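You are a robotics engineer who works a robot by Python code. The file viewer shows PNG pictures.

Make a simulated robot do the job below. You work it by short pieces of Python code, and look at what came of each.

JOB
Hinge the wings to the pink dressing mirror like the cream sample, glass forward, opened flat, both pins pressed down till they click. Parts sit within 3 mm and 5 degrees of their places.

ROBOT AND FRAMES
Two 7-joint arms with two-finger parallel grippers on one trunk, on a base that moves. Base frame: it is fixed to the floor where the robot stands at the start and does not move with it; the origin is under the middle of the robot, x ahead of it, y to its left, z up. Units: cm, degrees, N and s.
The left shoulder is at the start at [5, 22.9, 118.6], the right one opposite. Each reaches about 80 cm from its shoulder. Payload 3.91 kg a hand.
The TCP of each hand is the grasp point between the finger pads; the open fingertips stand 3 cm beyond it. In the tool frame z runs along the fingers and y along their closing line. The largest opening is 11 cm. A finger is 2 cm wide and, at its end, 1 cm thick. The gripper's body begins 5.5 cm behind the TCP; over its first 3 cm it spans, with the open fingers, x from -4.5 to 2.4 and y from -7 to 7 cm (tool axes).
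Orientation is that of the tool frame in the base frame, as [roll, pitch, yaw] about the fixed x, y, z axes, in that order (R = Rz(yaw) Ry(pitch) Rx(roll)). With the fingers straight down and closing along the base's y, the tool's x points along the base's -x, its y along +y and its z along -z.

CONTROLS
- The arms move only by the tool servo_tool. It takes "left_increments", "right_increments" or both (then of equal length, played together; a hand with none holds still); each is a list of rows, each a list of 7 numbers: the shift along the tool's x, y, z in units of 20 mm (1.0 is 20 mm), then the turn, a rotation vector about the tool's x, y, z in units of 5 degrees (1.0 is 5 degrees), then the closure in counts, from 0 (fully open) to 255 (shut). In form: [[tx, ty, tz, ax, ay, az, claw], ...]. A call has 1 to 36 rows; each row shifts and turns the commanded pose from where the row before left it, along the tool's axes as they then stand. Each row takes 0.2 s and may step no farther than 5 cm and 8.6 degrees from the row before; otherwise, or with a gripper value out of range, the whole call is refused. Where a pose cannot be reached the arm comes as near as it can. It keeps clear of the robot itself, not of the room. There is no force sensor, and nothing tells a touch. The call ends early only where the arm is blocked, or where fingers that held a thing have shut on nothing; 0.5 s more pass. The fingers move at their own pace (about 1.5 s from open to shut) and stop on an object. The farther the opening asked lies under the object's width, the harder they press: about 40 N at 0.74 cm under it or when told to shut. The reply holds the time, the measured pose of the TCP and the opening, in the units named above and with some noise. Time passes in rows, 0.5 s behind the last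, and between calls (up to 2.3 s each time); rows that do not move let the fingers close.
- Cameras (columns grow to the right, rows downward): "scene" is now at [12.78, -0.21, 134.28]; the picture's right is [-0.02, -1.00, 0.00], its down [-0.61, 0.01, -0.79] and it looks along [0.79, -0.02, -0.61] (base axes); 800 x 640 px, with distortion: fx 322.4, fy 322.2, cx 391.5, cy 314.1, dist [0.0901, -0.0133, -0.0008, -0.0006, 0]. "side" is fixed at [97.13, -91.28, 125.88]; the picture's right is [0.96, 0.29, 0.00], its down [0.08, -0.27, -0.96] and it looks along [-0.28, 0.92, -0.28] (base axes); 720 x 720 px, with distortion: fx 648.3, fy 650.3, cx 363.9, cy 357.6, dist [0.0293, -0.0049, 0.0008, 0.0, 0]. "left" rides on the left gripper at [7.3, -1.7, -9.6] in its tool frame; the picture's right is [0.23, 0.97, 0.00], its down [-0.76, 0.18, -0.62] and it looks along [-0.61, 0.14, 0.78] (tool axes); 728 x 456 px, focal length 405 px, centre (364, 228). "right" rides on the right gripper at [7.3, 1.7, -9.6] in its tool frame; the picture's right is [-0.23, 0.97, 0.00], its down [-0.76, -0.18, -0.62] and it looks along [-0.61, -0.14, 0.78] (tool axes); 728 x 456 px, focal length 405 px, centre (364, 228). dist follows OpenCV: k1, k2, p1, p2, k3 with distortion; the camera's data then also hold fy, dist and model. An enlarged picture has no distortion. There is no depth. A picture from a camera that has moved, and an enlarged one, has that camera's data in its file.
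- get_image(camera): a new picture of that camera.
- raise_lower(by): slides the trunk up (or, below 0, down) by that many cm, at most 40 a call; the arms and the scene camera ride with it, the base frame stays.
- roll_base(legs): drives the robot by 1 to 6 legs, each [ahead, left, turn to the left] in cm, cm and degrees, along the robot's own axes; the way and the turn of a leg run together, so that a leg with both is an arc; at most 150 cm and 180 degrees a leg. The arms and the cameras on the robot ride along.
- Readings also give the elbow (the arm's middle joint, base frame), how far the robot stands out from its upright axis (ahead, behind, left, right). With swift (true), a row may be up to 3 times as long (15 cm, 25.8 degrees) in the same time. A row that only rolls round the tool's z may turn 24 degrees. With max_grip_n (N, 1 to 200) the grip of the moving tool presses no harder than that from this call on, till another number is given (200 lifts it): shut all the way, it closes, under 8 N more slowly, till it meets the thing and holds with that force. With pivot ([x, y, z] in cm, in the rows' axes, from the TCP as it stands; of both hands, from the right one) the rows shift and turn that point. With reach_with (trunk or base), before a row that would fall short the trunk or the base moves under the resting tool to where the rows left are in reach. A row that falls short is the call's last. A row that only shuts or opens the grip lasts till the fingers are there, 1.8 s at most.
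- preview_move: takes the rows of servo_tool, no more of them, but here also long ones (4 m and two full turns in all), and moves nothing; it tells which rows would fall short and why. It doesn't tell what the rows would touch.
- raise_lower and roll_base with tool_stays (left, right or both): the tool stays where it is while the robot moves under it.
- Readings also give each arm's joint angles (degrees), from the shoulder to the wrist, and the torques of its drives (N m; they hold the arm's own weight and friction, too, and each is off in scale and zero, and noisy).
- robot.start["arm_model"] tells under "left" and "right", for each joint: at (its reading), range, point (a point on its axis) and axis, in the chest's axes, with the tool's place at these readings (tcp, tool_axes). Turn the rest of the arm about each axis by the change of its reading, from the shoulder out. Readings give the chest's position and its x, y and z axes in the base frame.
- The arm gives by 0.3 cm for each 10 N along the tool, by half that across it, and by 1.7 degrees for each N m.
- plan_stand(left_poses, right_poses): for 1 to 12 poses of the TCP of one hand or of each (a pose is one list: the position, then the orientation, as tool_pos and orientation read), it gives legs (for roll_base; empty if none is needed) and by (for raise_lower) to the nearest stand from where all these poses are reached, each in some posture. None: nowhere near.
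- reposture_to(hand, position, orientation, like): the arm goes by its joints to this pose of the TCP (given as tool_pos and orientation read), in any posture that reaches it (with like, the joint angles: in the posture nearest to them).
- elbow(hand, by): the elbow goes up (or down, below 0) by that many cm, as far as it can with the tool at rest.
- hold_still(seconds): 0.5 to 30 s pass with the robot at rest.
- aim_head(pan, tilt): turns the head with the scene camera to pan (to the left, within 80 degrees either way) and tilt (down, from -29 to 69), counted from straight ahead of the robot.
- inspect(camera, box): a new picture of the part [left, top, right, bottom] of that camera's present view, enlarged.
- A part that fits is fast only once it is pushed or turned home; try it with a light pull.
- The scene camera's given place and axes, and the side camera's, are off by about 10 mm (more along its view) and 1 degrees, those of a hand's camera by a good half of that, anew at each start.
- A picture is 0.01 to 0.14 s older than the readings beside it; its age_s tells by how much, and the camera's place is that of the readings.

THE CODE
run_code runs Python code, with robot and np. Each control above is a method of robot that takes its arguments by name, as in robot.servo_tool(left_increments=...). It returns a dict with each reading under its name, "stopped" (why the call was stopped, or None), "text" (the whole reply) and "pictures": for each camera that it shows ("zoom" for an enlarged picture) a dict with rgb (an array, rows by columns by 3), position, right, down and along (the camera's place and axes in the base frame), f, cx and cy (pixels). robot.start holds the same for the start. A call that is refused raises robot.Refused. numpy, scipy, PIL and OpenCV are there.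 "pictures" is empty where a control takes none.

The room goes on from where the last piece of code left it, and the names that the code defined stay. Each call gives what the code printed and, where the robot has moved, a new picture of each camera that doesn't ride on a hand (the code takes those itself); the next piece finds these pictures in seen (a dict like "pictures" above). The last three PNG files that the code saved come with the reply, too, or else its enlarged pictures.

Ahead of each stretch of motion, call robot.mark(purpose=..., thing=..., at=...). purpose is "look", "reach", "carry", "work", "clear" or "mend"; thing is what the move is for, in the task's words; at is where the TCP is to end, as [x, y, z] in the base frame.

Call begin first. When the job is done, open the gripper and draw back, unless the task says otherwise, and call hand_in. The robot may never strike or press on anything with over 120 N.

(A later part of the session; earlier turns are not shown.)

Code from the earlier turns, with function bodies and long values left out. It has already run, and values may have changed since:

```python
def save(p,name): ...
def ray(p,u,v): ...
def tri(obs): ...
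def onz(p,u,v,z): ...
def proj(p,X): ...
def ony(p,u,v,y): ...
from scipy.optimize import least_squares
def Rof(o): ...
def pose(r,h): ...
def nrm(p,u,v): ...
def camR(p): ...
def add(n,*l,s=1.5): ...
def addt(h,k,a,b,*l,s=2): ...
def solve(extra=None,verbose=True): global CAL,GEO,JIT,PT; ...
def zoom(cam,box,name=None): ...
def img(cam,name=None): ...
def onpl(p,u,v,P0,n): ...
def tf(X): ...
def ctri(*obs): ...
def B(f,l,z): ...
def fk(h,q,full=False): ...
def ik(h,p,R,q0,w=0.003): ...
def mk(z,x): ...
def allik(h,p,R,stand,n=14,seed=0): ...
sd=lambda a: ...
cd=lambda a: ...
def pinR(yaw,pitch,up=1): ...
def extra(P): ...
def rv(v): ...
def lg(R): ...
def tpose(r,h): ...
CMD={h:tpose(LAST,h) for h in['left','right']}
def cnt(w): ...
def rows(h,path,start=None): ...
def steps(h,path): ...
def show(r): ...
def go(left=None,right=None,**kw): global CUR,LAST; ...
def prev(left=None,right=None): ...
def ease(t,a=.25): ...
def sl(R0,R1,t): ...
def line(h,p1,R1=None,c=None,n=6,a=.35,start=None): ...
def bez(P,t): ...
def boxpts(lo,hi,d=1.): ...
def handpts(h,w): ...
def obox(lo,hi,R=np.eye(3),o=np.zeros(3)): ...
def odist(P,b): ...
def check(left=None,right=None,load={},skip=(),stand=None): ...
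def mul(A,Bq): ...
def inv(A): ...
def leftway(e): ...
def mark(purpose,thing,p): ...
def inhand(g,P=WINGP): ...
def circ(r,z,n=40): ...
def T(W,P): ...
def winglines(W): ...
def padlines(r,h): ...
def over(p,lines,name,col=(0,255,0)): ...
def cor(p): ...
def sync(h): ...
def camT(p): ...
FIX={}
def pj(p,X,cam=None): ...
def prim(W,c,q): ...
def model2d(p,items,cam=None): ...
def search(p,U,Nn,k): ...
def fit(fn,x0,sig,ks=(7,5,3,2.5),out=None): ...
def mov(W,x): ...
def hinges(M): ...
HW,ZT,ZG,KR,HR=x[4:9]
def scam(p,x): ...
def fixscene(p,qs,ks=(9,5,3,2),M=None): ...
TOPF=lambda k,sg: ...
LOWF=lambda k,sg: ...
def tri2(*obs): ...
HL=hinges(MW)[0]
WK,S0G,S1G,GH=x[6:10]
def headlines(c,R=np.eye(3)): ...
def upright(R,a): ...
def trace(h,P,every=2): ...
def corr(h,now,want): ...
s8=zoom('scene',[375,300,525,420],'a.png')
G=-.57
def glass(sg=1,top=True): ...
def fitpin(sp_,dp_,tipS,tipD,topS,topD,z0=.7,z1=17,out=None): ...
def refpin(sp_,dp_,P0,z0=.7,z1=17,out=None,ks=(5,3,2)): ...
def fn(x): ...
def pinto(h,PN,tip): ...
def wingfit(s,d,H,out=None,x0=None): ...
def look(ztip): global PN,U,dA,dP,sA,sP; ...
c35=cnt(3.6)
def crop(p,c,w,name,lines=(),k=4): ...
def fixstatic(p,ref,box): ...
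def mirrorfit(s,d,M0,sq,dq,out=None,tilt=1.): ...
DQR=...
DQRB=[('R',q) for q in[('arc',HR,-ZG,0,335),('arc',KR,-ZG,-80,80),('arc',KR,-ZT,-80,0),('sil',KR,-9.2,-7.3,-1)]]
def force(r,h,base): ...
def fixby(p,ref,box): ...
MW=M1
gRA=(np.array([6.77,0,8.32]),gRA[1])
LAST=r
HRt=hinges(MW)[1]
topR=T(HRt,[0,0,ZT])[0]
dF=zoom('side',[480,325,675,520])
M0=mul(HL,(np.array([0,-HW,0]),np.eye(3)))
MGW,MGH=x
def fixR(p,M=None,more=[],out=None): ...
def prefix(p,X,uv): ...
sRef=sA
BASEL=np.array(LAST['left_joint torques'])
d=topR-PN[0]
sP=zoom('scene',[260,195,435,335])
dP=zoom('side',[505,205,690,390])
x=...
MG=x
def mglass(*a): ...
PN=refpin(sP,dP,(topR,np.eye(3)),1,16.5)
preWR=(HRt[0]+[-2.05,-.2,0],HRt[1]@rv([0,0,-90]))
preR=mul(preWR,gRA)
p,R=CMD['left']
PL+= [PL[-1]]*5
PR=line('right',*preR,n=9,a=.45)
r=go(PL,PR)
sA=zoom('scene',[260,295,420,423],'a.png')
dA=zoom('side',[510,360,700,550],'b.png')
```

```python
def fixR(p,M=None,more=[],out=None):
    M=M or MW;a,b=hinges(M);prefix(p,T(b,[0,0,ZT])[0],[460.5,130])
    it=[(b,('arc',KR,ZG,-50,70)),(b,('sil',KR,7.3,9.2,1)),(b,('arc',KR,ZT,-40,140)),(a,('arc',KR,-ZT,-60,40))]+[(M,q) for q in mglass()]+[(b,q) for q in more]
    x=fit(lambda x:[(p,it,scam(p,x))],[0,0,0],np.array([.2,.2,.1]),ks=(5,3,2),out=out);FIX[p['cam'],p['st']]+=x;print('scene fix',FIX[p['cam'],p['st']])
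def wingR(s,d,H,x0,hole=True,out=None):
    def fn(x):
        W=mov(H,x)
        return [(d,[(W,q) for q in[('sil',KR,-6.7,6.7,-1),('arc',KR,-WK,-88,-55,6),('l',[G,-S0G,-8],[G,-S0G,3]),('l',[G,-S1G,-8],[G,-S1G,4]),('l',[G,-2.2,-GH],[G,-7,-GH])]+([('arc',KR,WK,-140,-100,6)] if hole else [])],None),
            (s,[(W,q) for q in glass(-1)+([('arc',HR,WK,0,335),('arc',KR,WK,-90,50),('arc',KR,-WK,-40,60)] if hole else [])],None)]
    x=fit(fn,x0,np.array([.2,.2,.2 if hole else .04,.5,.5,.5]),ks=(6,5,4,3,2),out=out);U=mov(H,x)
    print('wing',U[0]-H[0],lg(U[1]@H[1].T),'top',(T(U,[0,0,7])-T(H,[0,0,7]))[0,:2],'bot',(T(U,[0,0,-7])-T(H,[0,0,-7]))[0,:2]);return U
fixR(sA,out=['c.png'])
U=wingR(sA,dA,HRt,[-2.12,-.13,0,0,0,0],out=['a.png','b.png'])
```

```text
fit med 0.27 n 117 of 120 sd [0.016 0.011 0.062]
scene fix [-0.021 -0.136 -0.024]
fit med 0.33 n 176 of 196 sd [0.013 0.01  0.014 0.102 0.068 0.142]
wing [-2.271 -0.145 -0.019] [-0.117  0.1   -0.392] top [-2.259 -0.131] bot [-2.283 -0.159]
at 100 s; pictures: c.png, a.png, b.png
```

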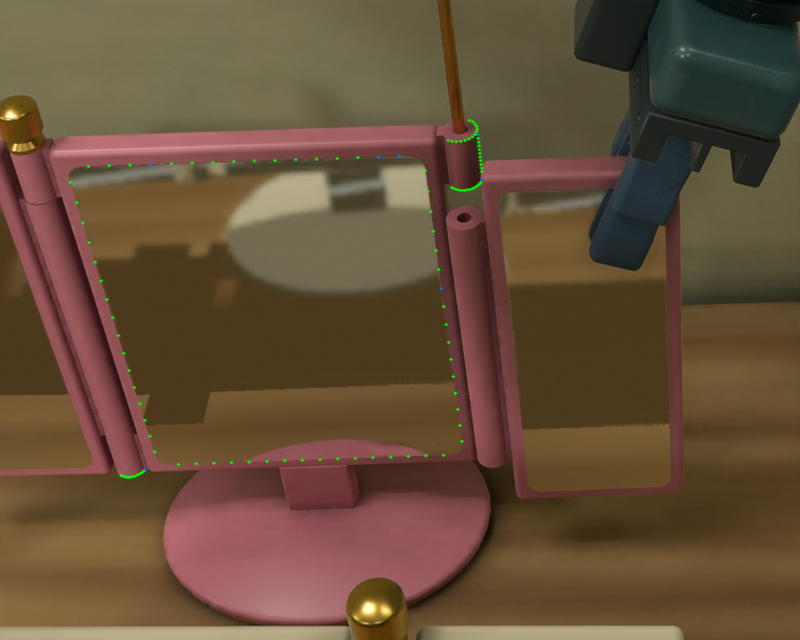

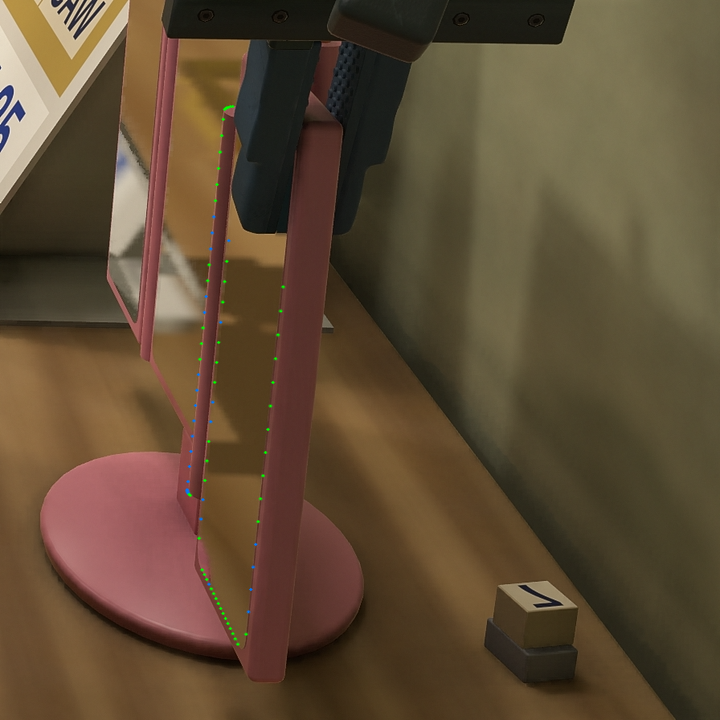

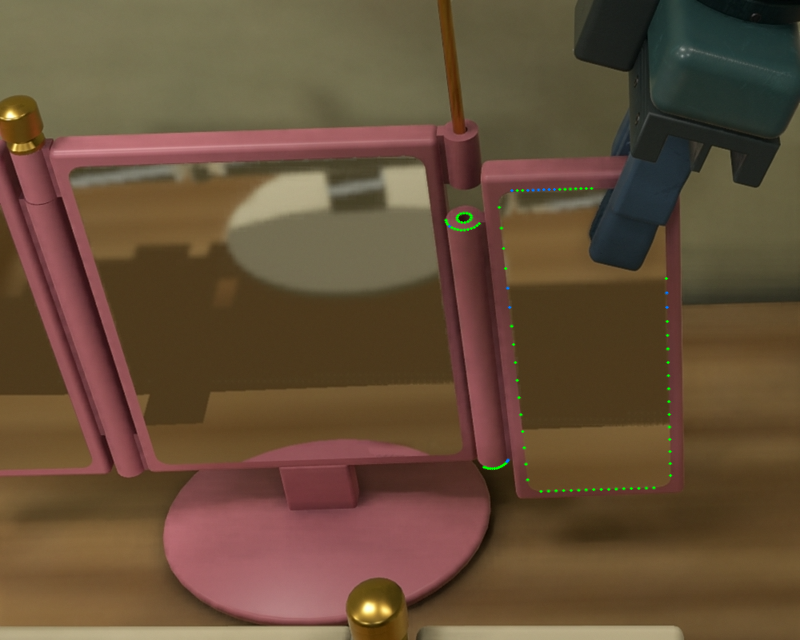

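```python
a=corr('right',U,(HRt[0]+[-1.55,-.03,0],HRt[1]))
r=go(right=line('right',*a,n=3));BASER=np.array(r['right_joint torques'])
sA=zoom('scene',[260,295,420,423]);dA=zoom('side',[510,360,700,550]);dL=zoom('side',[540,455,630,545],'c.png')
fixR(sA);U=wingR(sA,dA,HRt,[-1.55,-.03,0,0,0,0],out=['a.png','b.png'])
```

```text
left [ 96.5   -32.874 122.52 ] err [-0.069 -0.223  0.3  ] [-0.041 -0.23  -0.188] w 1.47 
   q [110.2, 29.8, -99.2, 74.4, -66.9, 62.1, -12.0] tq [23.14, -0.72, 5.23, -1.43, 0.09, -0.58, -0.02]
right [ 95.497 -40.492 100.65 ] err [-0.243 -0.039  0.019] [-0.002 -0.031 -0.086] w 1.11 
   q [76.2, 4.6, -73.5, 47.0, -94.7, 79.0, 127.6] tq [13.21, -0.5, 5.13, 1.55, 0.24, -0.09, -0.03]
chest [ 36.225 -40.719 125.32 ] t 101.2 stopped None
["right joints allow a turn about the tool's z of: [40.0, -300.0]"]
fit med 0.28 n 114 of 120 sd [0.016 0.011 0.062]
scene fix [-0.022 -0.13  -0.026]
fit med 0.33 n 184 of 196 sd [0.013 0.01  0.014 0.102 0.066 0.132]
wing [-1.686 -0.041  0.026] [-0.217  0.165  0.064] top [-1.666 -0.015] bot [-1.706 -0.068]
at 101 s; pictures: scene, side, c.png, a.png, b.png
```

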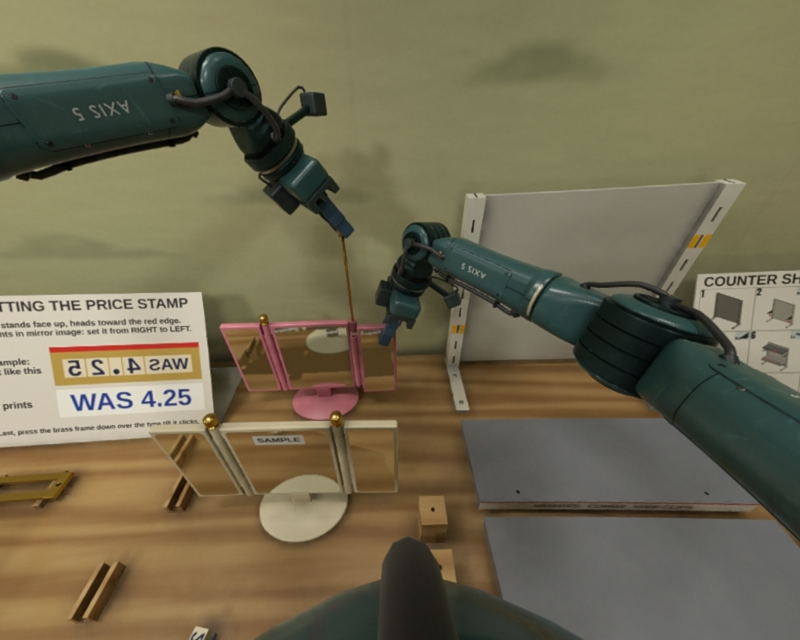

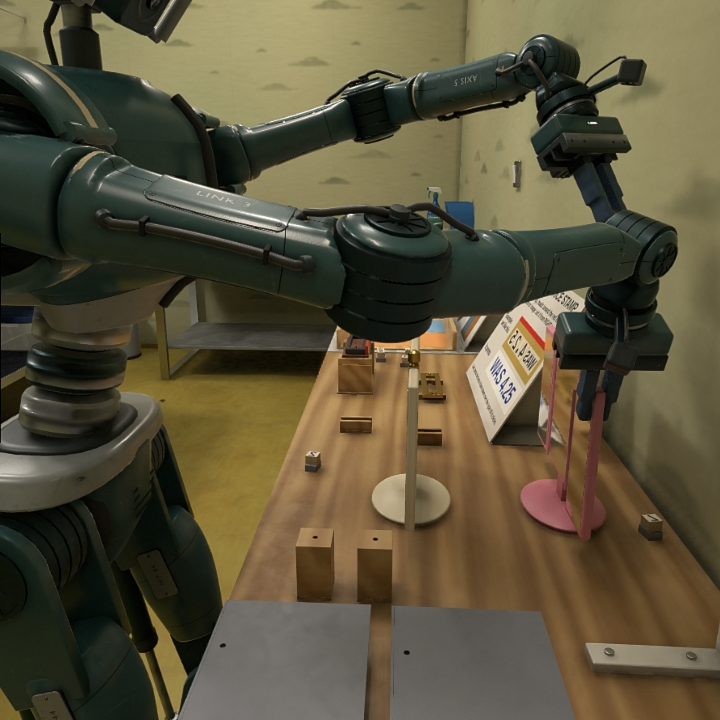

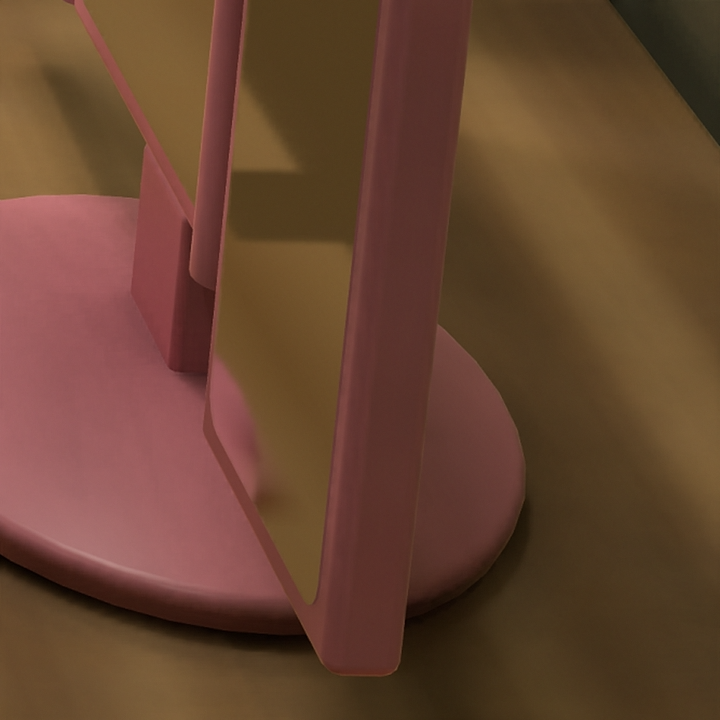

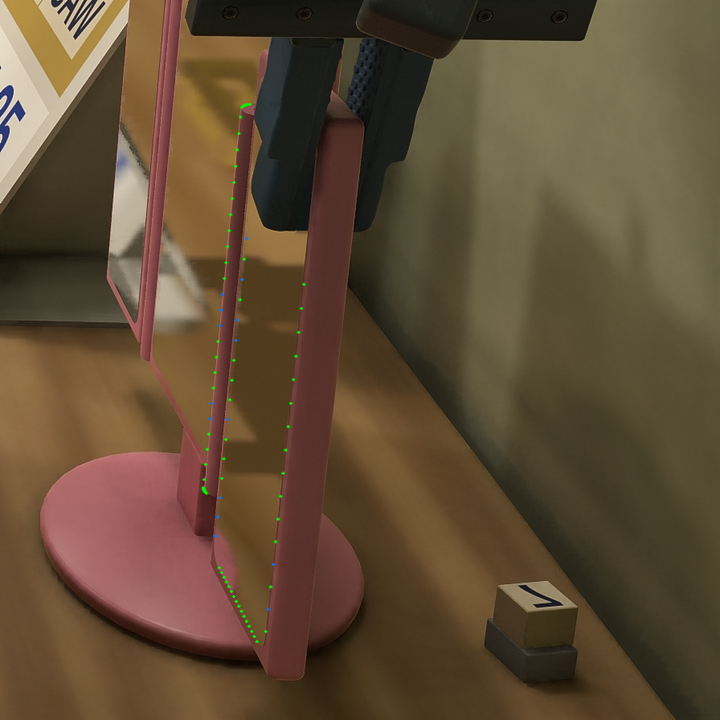

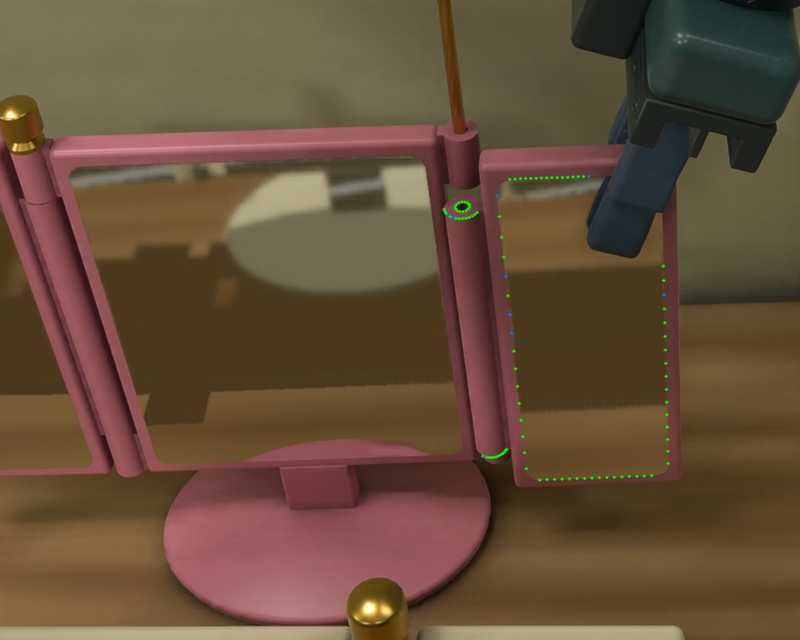

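```python
a=corr('right',U,(HRt[0]+[-1.15,-.02,-.005],sl(U[1],HRt[1],.6)))
r=go(right=line('right',*a,n=3));print(force(r,'right',BASER))
sA=zoom('scene',[260,295,420,423]);dA=zoom('side',[510,360,700,550]);dL=zoom('side',[540,455,630,545],'c.png')
fixR(sA);U=wingR(sA,dA,HRt,[-1.15,-.02,0,0,0,0],out=['a.png','b.png'])
print(fixstatic(sA,sRef,(340,570,415,635)),fixstatic(sA,sRef,(390,110,450,170)))
```

```text
left [ 96.5   -32.874 122.52 ] err [-0.069 -0.223  0.3  ] [-0.041 -0.23  -0.188] w 1.47 
   q [110.2, 29.8, -99.2, 74.4, -66.9, 62.1, -12.0] tq [23.32, -0.99, 4.96, -1.62, -0.05, -0.6, -0.01]
right [ 96.193 -40.515 100.62 ] err [-0.064 -0.064  0.035] [-0.034  0.162  0.187] w 1.11 
   q [76.5, 3.5, -73.3, 44.1, -94.4, 78.8, 125.8] tq [12.75, 0.64, 3.98, 2.65, 0.17, 0.02, 0.01]
chest [ 36.225 -40.719 125.32 ] t 102.8 stopped None
["right joints allow a turn about the tool's z of: [40.0, -290.0]"]
[-0.555 -0.172 -1.162]
fit med 0.31 n 115 of 120 sd [0.016 0.011 0.062]
scene fix [-0.015 -0.141 -0.046]
fit med 0.35 n 174 of 196 sd [0.012 0.01  0.013 0.102 0.071 0.127]
wing [-1.113 -0.082 -0.026] [-0.086  0.102  0.142] top [-1.1   -0.072] bot [-1.125 -0.093]
[ 0.077 -0.089] [-0.011 -0.06 ]
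at 103 s; pictures: scene, side, c.png, a.png, b.png
```

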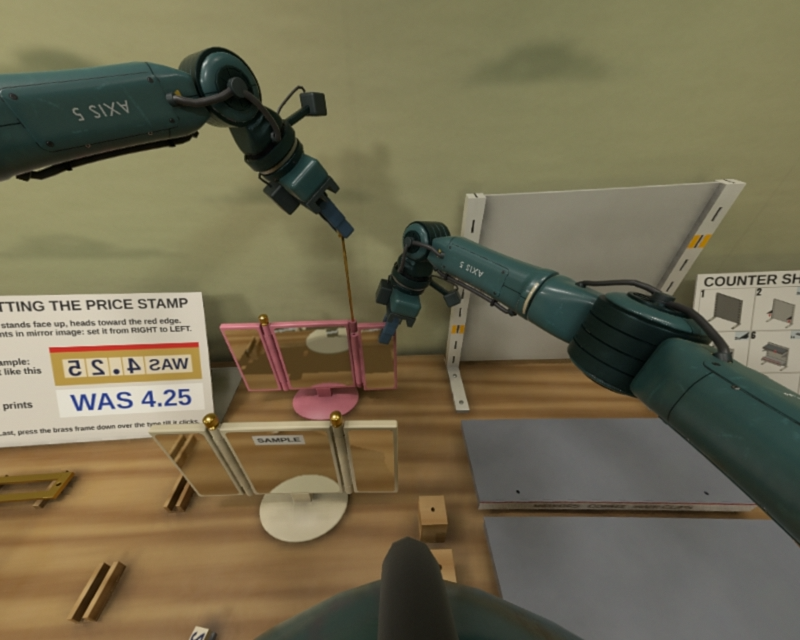

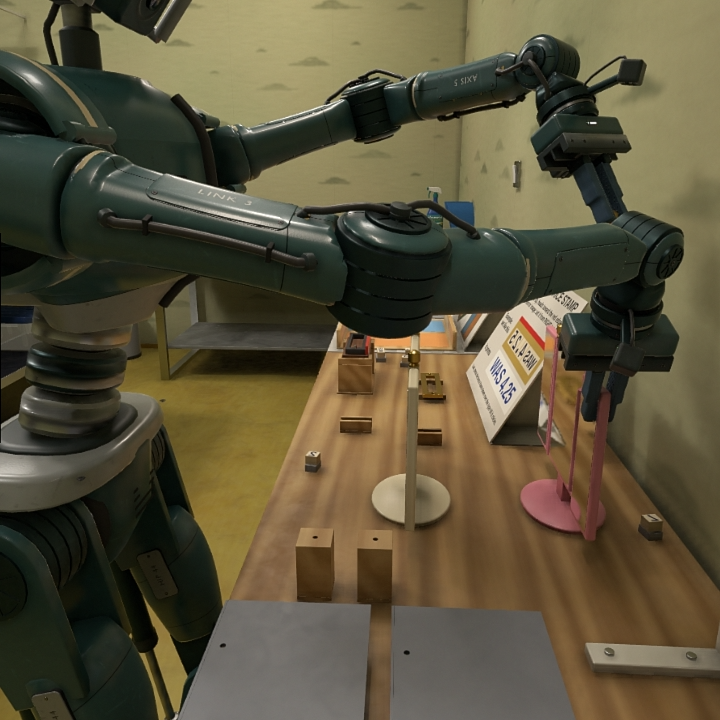

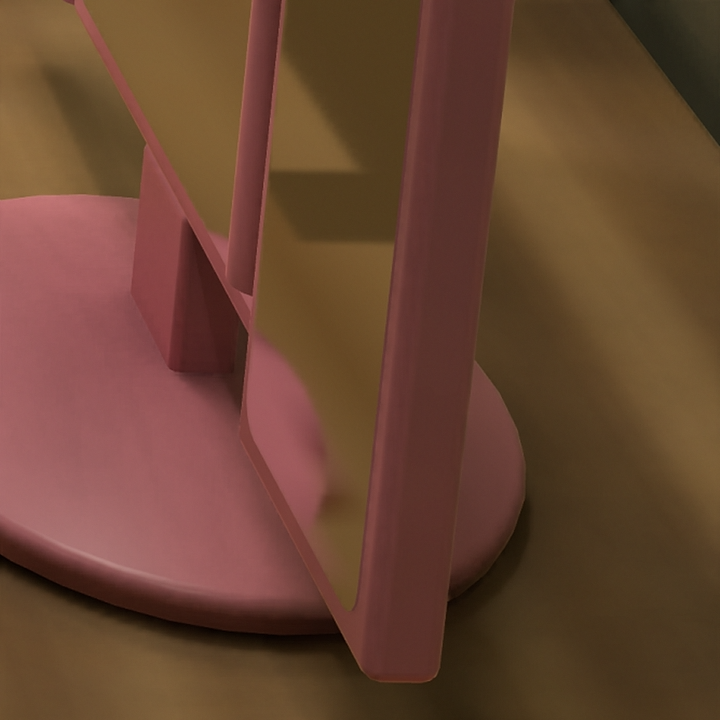

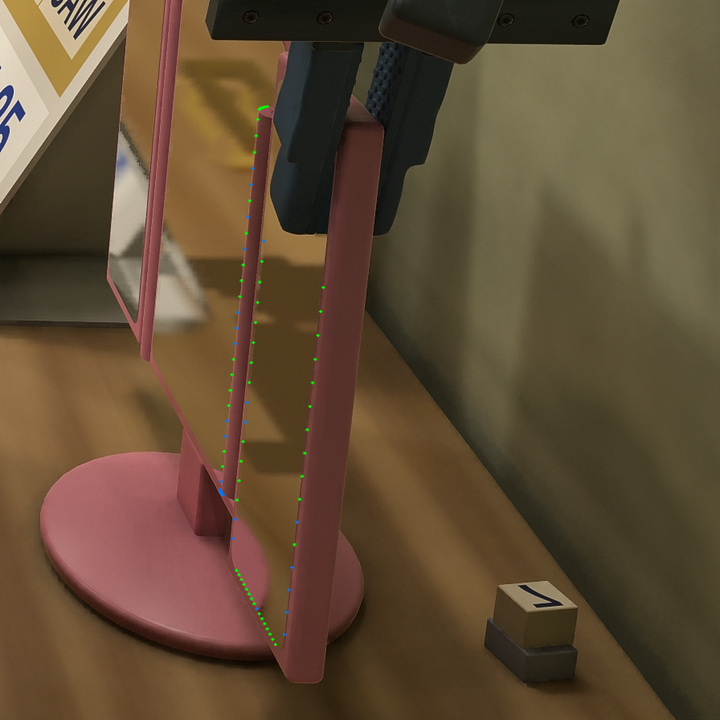

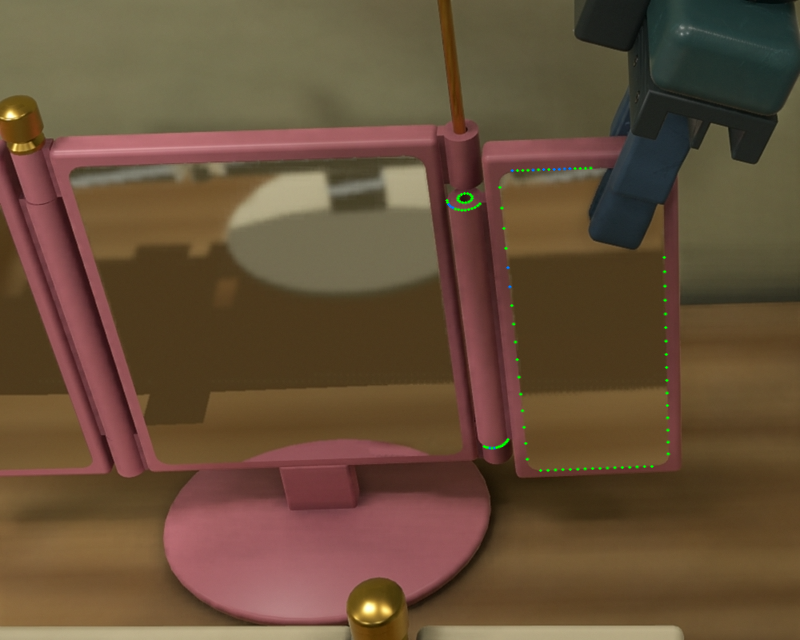

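```python
a=corr('right',U,(HRt[0]+[0,-.02,-.01],sl(U[1],HRt[1],.5)))
r=go(right=line('right',*a,n=4));print(force(r,'right',BASER))
sA=zoom('scene',[260,295,420,423]);dA=zoom('side',[510,360,700,550]);dL=zoom('side',[540,455,630,545],'c.png')
fixR(sA);U=wingR(sA,dA,HRt,[0,0,0,0,0,0],hole=False,out=['a.png','b.png']);save(sA,'b.png')
print(fixstatic(sA,sRef,(340,570,415,635)),fixstatic(sA,sRef,(390,110,450,170)))
```

```text
left [ 96.498 -32.884 122.52 ] err [-0.072 -0.233  0.3  ] [-0.041 -0.23  -0.188] w 1.47 
   q [110.2, 29.8, -99.2, 74.4, -66.9, 62.1, -12.0] tq [23.06, -0.82, 5.48, -1.63, 0.06, -0.51, -0.01]
right [ 97.178 -40.498 100.72 ] err [-0.176 -0.102  0.124] [-0.077  0.307  0.293] w 1.11 
   q [77.5, 0.5, -72.9, 37.2, -93.9, 78.9, 121.9] tq [12.98, -0.08, 3.81, 1.69, 0.15, -0.04, -0.02]
chest [ 36.225 -40.719 125.32 ] t 104.0 stopped None
["right joints allow a turn about the tool's z of: [50.0, -290.0]"]
[-0.003 -0.186 -1.462]
fit med 0.45 n 117 of 120 sd [0.016 0.012 0.06 ]
scene fix [-0.027 -0.133 -0.015]
fit med 0.25 n 141 of 148 sd [0.01  0.012 0.018 0.135 0.064 0.111]
wing [-0.077 -0.062 -0.075] [-0.178  0.015  0.27 ] top [-0.076 -0.04 ] bot [-0.079 -0.084]
[-0.036 -0.124] [ 0.025 -0.08 ]
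at 104 s; pictures: scene, side, c.png, a.png, b.png
```

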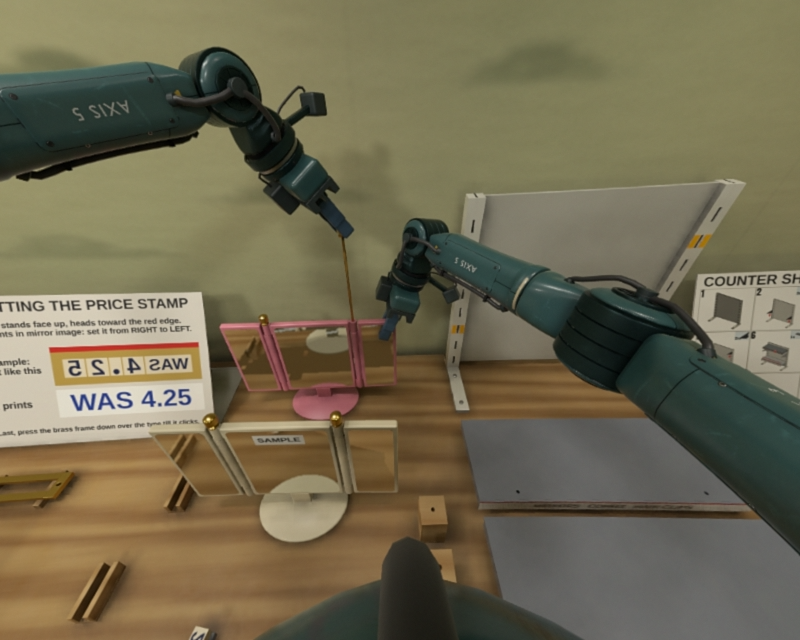

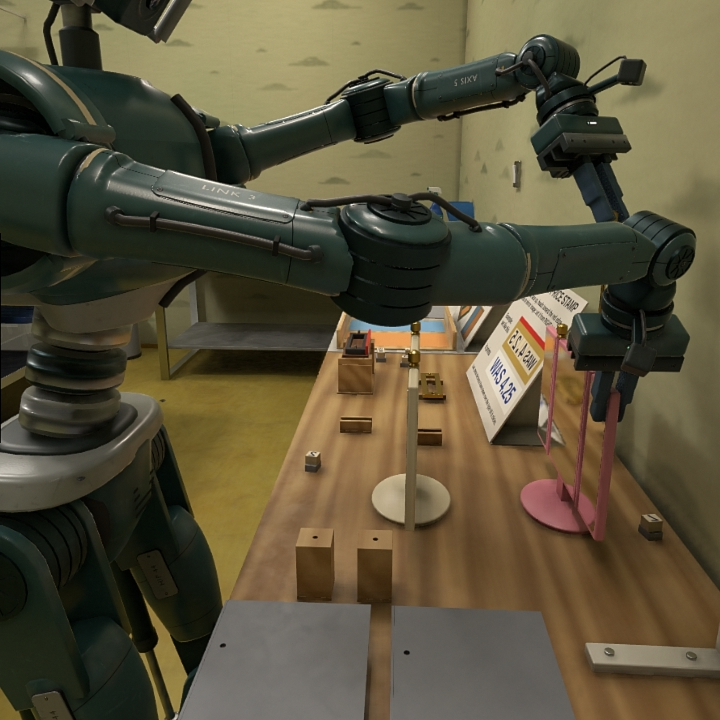

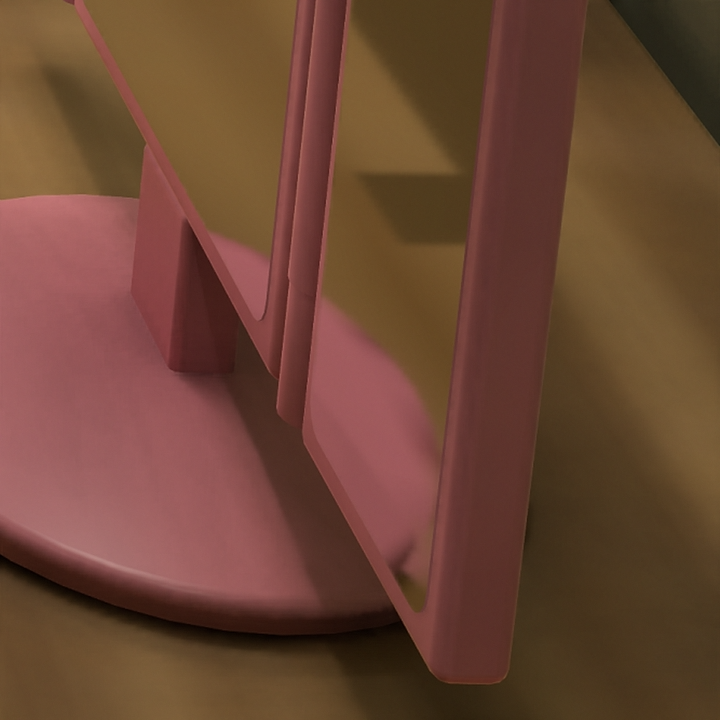

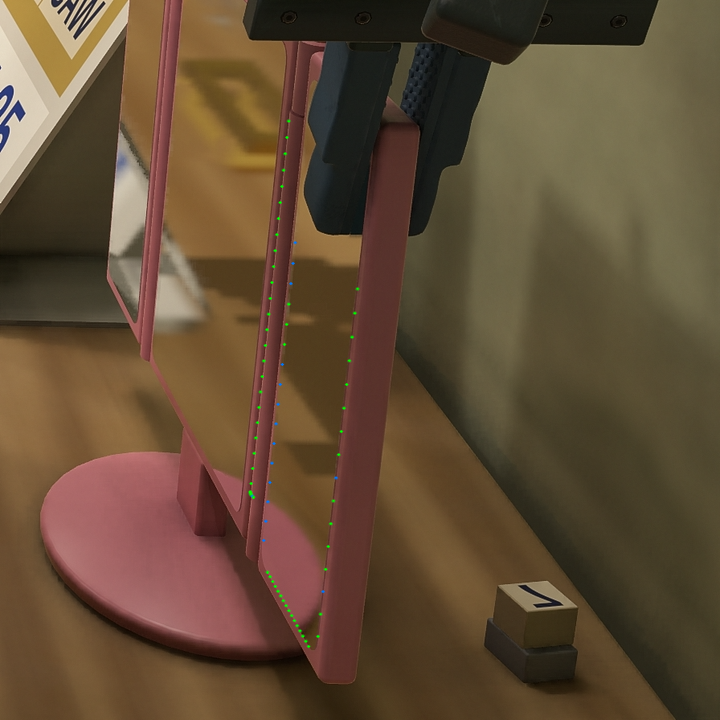

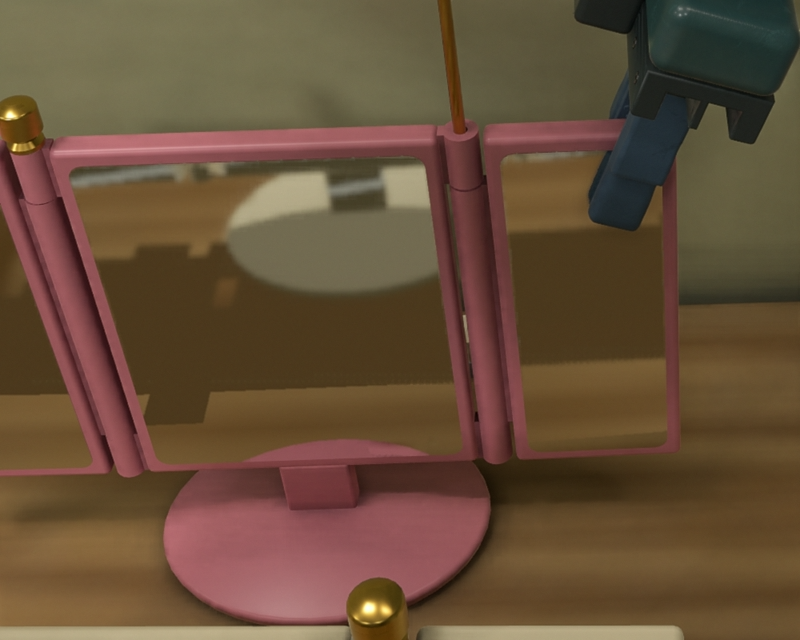

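```python
p,R=CMD['left'];ZT0=p[2]+1.22   # commanded z at which the tip is level with the top
mark('carry','pin',[p[0],p[1],ZT0-18.55])
PL=[(p-[0,0,z],R,255) for z in(.5,1.0,1.4,1.8,2.4,3.2,3.9)]
check(PL+[(p-[0,0,z],R,255) for z in(7,10,13,15,17.3)]+[(p-[0,0,17.3],R,c35)],None)
r=go(left=PL);print(force(r,'left',BASEL),force(r,'right',BASER))
sA=zoom('scene',[260,295,420,423],'a.png');dA=zoom('side',[510,360,700,550]);dL=zoom('side',[540,455,630,545],'c.png');sP=zoom('scene',[260,195,435,335])
fixR(sA);U=wingR(sA,dA,HRt,[0,0,0,0,0,0],hole=False)
over(sP,[np.array([topR,topR+[0,0,13.4]])],'b.png')
print(fixstatic(sA,sRef,(340,570,415,635)),fixstatic(sA,sRef,(390,110,450,170)))
```

```text
{('left', 'mirror'): (0.0, 11), ('left', 'rightall'): (2.7, 9), ('leftall', 'right'): (2.7, 9)}
{'left': array([  95.,   31., -107.,   79.,  -77.,   43.,  -11.]), 'right': array([ 78.,  -0., -73.,  36., -94.,  79., 121.])}
left steps (np.float64(3.1), np.float64(0.0))
left [ 96.574 -32.666 118.48 ] err [ 0.004 -0.015  0.16 ] [-0.3   -0.209 -0.2  ] w 1.47 
   q [106.7, 31.1, -100.4, 77.1, -69.3, 57.8, -11.4] tq [22.7, -0.22, 4.87, -1.34, -0.28, -0.5, -0.08]
right [ 97.178 -40.498 100.73 ] err [-0.176 -0.102  0.134] [-0.075  0.12   0.023] w 1.11 
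   q [77.5, 0.5, -73.0, 37.3, -93.9, 78.9, 122.1] tq [12.76, -0.17, 3.78, 1.94, 0.1, 0.06, -0.06]
chest [ 36.218 -40.707 125.32 ] t 105.8 stopped None
["left joints allow a turn about the tool's z of: [160.0, -210.0]"]
[ 0.27   1.138 -0.806] [-0.408 -0.331 -1.615]
fit med 0.35 n 118 of 120 sd [0.016 0.011 0.061]
scene fix [-0.033 -0.129  0.01 ]
fit med 0.28 n 139 of 148 sd [0.01  0.011 0.019 0.135 0.065 0.111]
wing [-0.051 -0.067 -0.089] [-0.23   0.027  0.19 ] top [-0.048 -0.039] bot [-0.054 -0.095]
[ 0.293 -0.188] [ 0.312 -0.336]
at 106 s; pictures: scene, side, a.png, c.png, b.png
```

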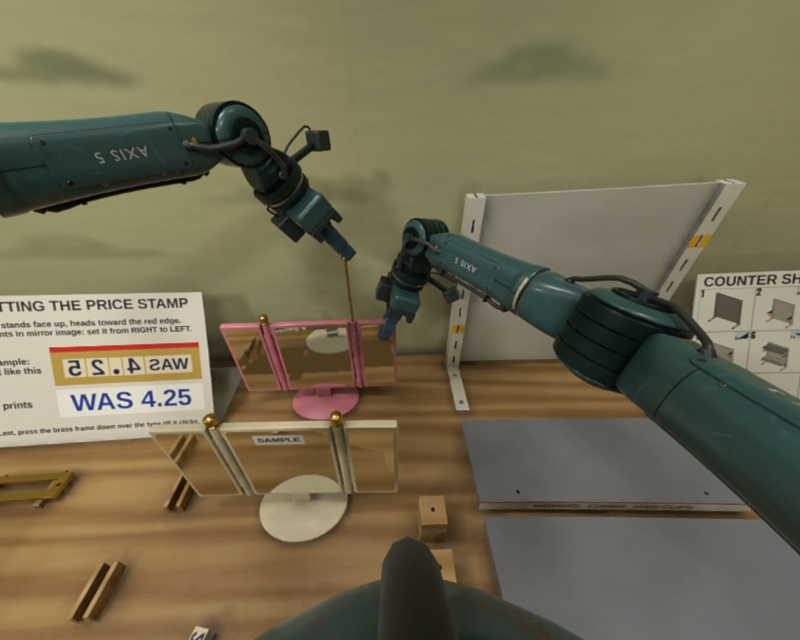

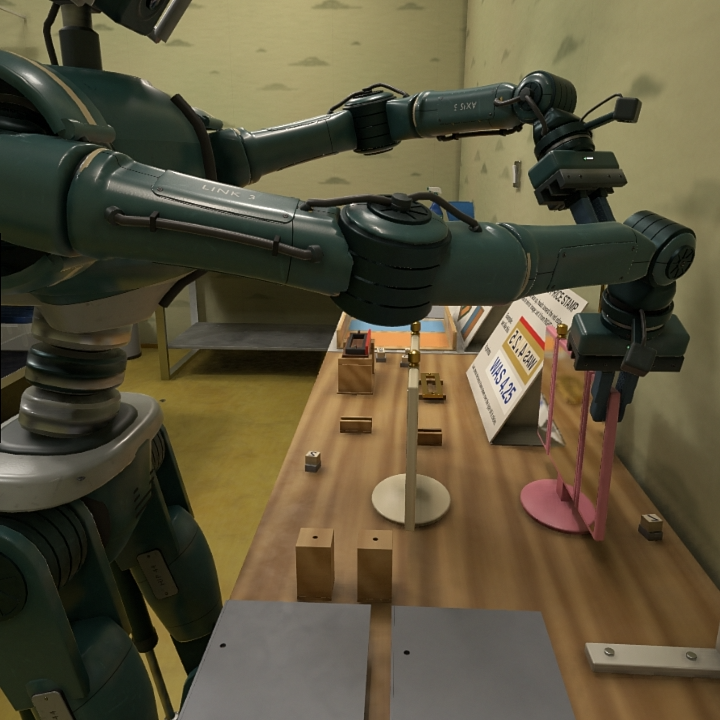

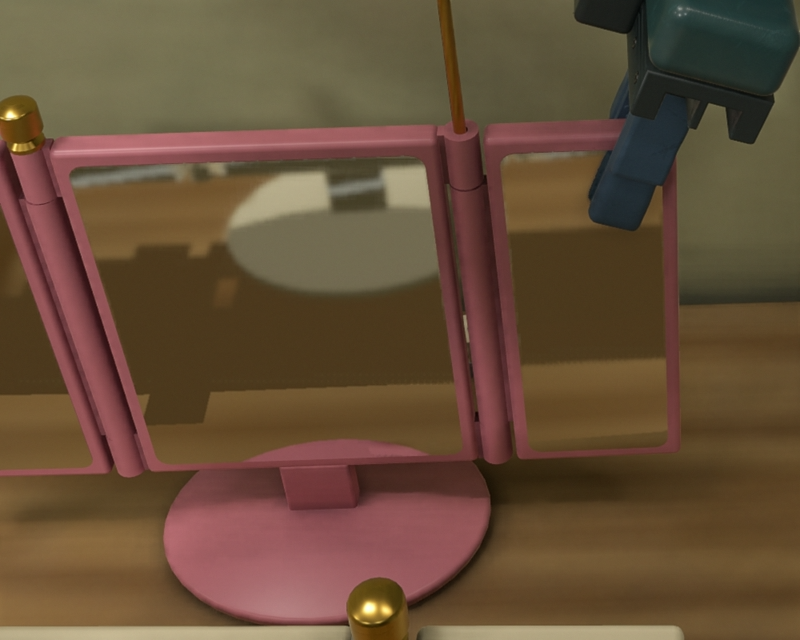

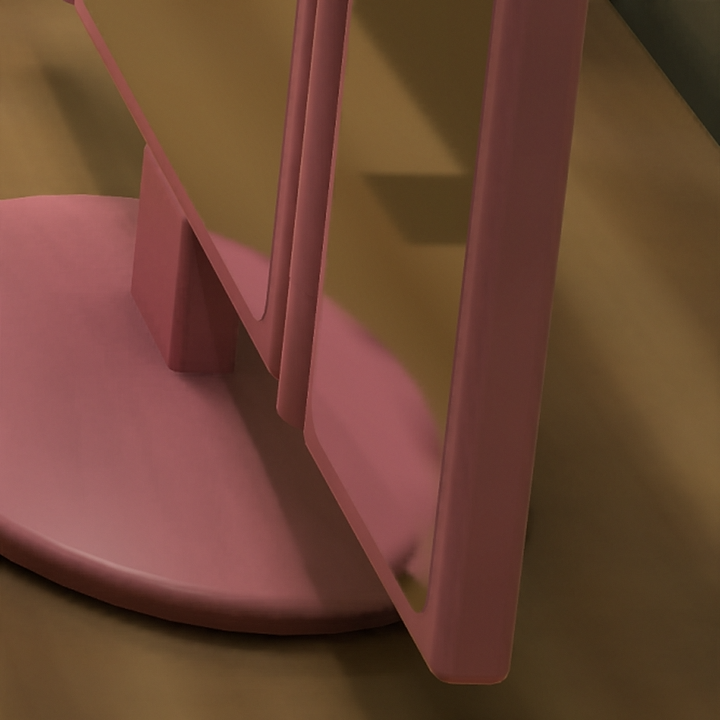

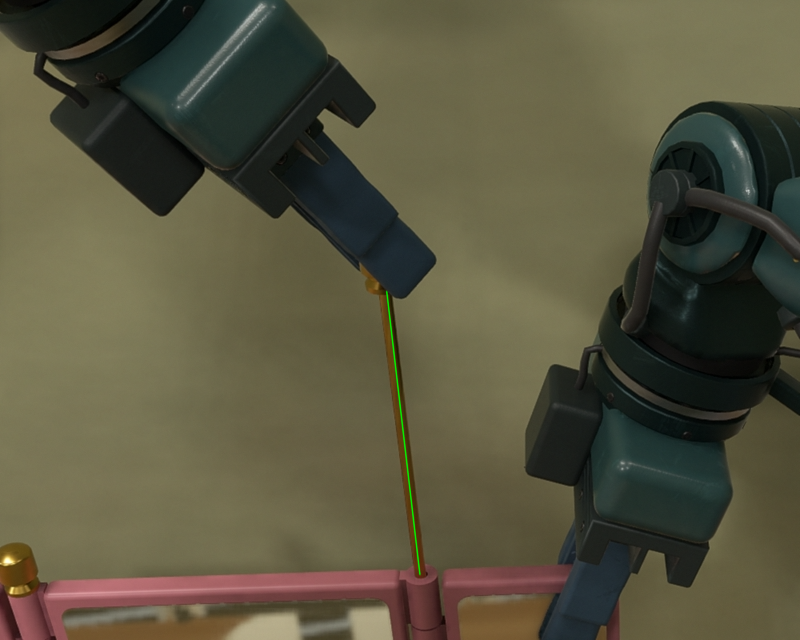

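```python
p,R=CMD['left']
PL=[(np.array([p[0],p[1]-.04,ZT0-d]),R,255) for d in(5.8,7.1,8.7,10.3,11.9,13.5,14.8,15.7,16.3,16.8,17.3,17.8)]
r=go(left=PL);print(force(r,'left',BASEL),force(r,'right',BASER))
sA=zoom('scene',[260,295,420,423],'a.png');dA=zoom('side',[510,360,700,550],'c.png');sH=zoom('scene',[322,292,382,340],'b.png')
fixR(sA);U=wingR(sA,dA,HRt,[0,0,0,0,0,0],hole=False)
```

```text
left [ 96.573 -32.789 106.42 ] err [ 0.004 -0.099  0.78 ] [-0.581 -0.505 -0.243] w 1.47 
   q [95.8, 31.5, -105.7, 79.4, -76.1, 44.2, -11.5] tq [16.73, 0.92, 2.83, -1.15, -0.56, 0.29, -0.09]
right [ 97.159 -40.493 100.73 ] err [-0.196 -0.097  0.134] [ 0.025  0.215 -0.242] w 1.11 
   q [77.4, 0.4, -73.0, 37.1, -94.0, 78.7, 122.2] tq [12.88, 0.65, 3.7, 2.16, 0.26, 0.43, -0.15]
chest [ 36.11  -40.804 125.41 ] t 108.6 stopped None
["left joints allow a turn about the tool's z of: [160.0, -210.0]"]
[ 1.37   0.827 -8.885] [-2.246 -1.479 -0.399]
fit med 0.45 n 115 of 120 sd [0.016 0.013 0.063]
scene fix [-0.034 -0.138  0.014]
fit med 0.25 n 134 of 148 sd [0.01  0.012 0.02  0.167 0.066 0.124]
wing [-0.033 -0.042 -0.096] [-0.321 -0.033 -0.024] top [-0.037 -0.003] bot [-0.029 -0.082]
at 109 s; pictures: scene, side, a.png, c.png, b.png
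```

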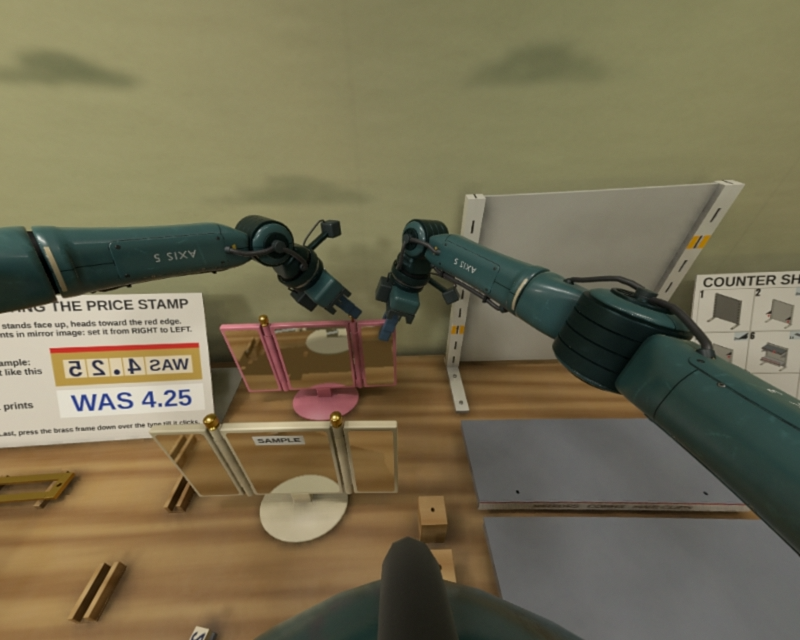

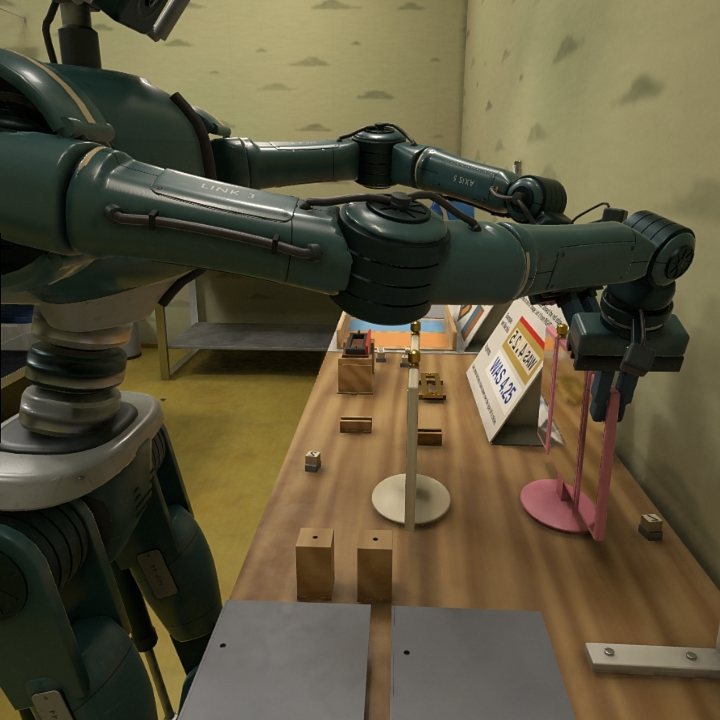

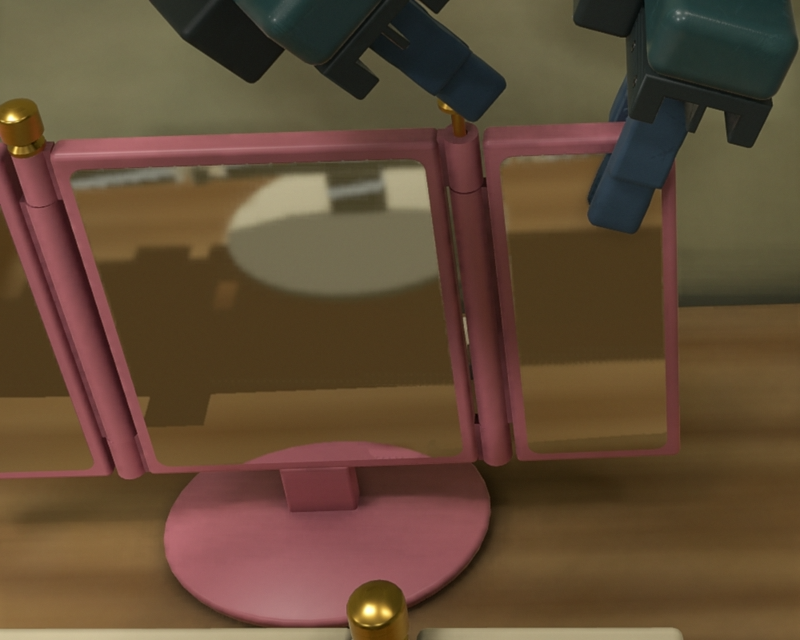

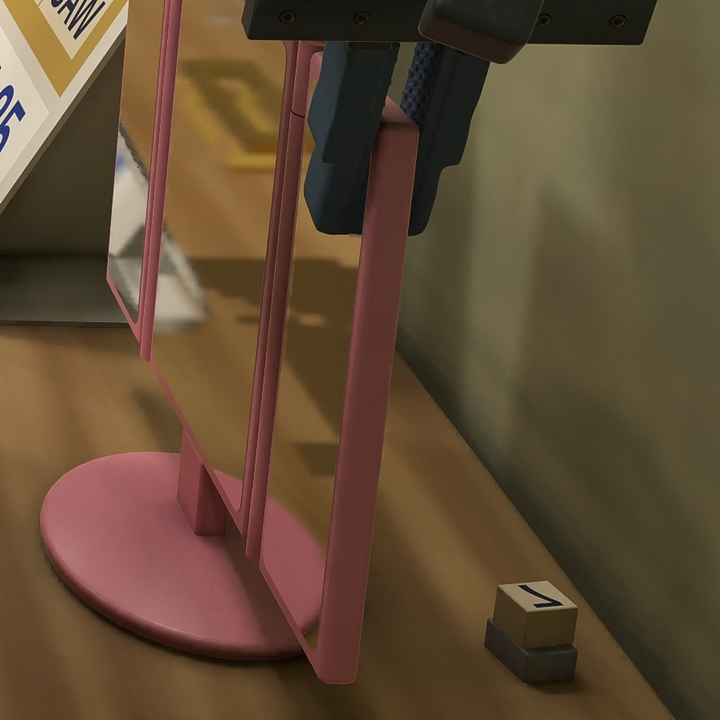

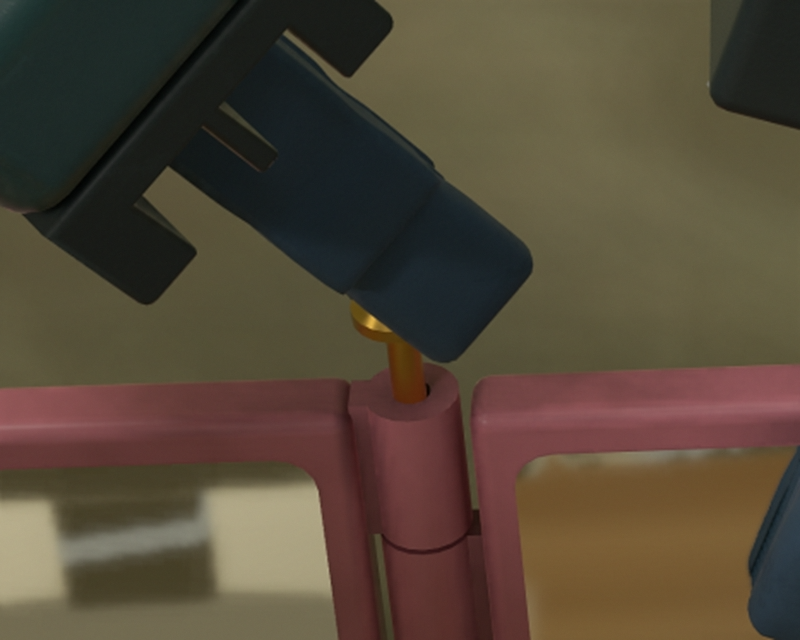

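```python
p,R=CMD['left']
mark('work','pin',[p[0],p[1],105.1])
r=go(left=[(np.array([p[0],p[1],z]),R,255) for z in(105.3,104.8,104.3,103.8,103.3,102.9,102.9)]);print(force(r,'left',BASEL),force(r,'right',BASER))
sA=zoom('scene',[210,280,420,448],'a.png');dA=zoom('side',[490,320,720,550],'c.png');sH=zoom('scene',[322,292,382,340],'b.png')
```

```text
left [ 96.333 -32.842 104.9  ] err [-0.237 -0.151  2.   ] [-1.028 -0.913 -0.386] w 1.47 
   q [93.7, 31.4, -105.8, 79.0, -77.1, 42.0, -12.0] tq [1.83, 0.47, -3.32, -0.34, -1.28, 1.86, -0.11]
right [ 97.062 -40.427 100.63 ] err [-0.292 -0.031  0.034] [-0.174 -0.068 -0.546] w 1.11 
   q [77.3, 0.4, -73.1, 36.9, -94.1, 78.5, 122.4] tq [12.99, -0.16, 3.71, 2.51, 0.42, 0.96, -0.25]
chest [ 35.987 -40.679 125.47 ] t 110.0 stopped None
["left joints allow a turn about the tool's z of: [160.0, -210.0]"]
[  7.139  -4.229 -32.762] [-4.892 -2.292  0.82 ]
at 110 s; pictures: scene, side, a.png, c.png, b.png
```

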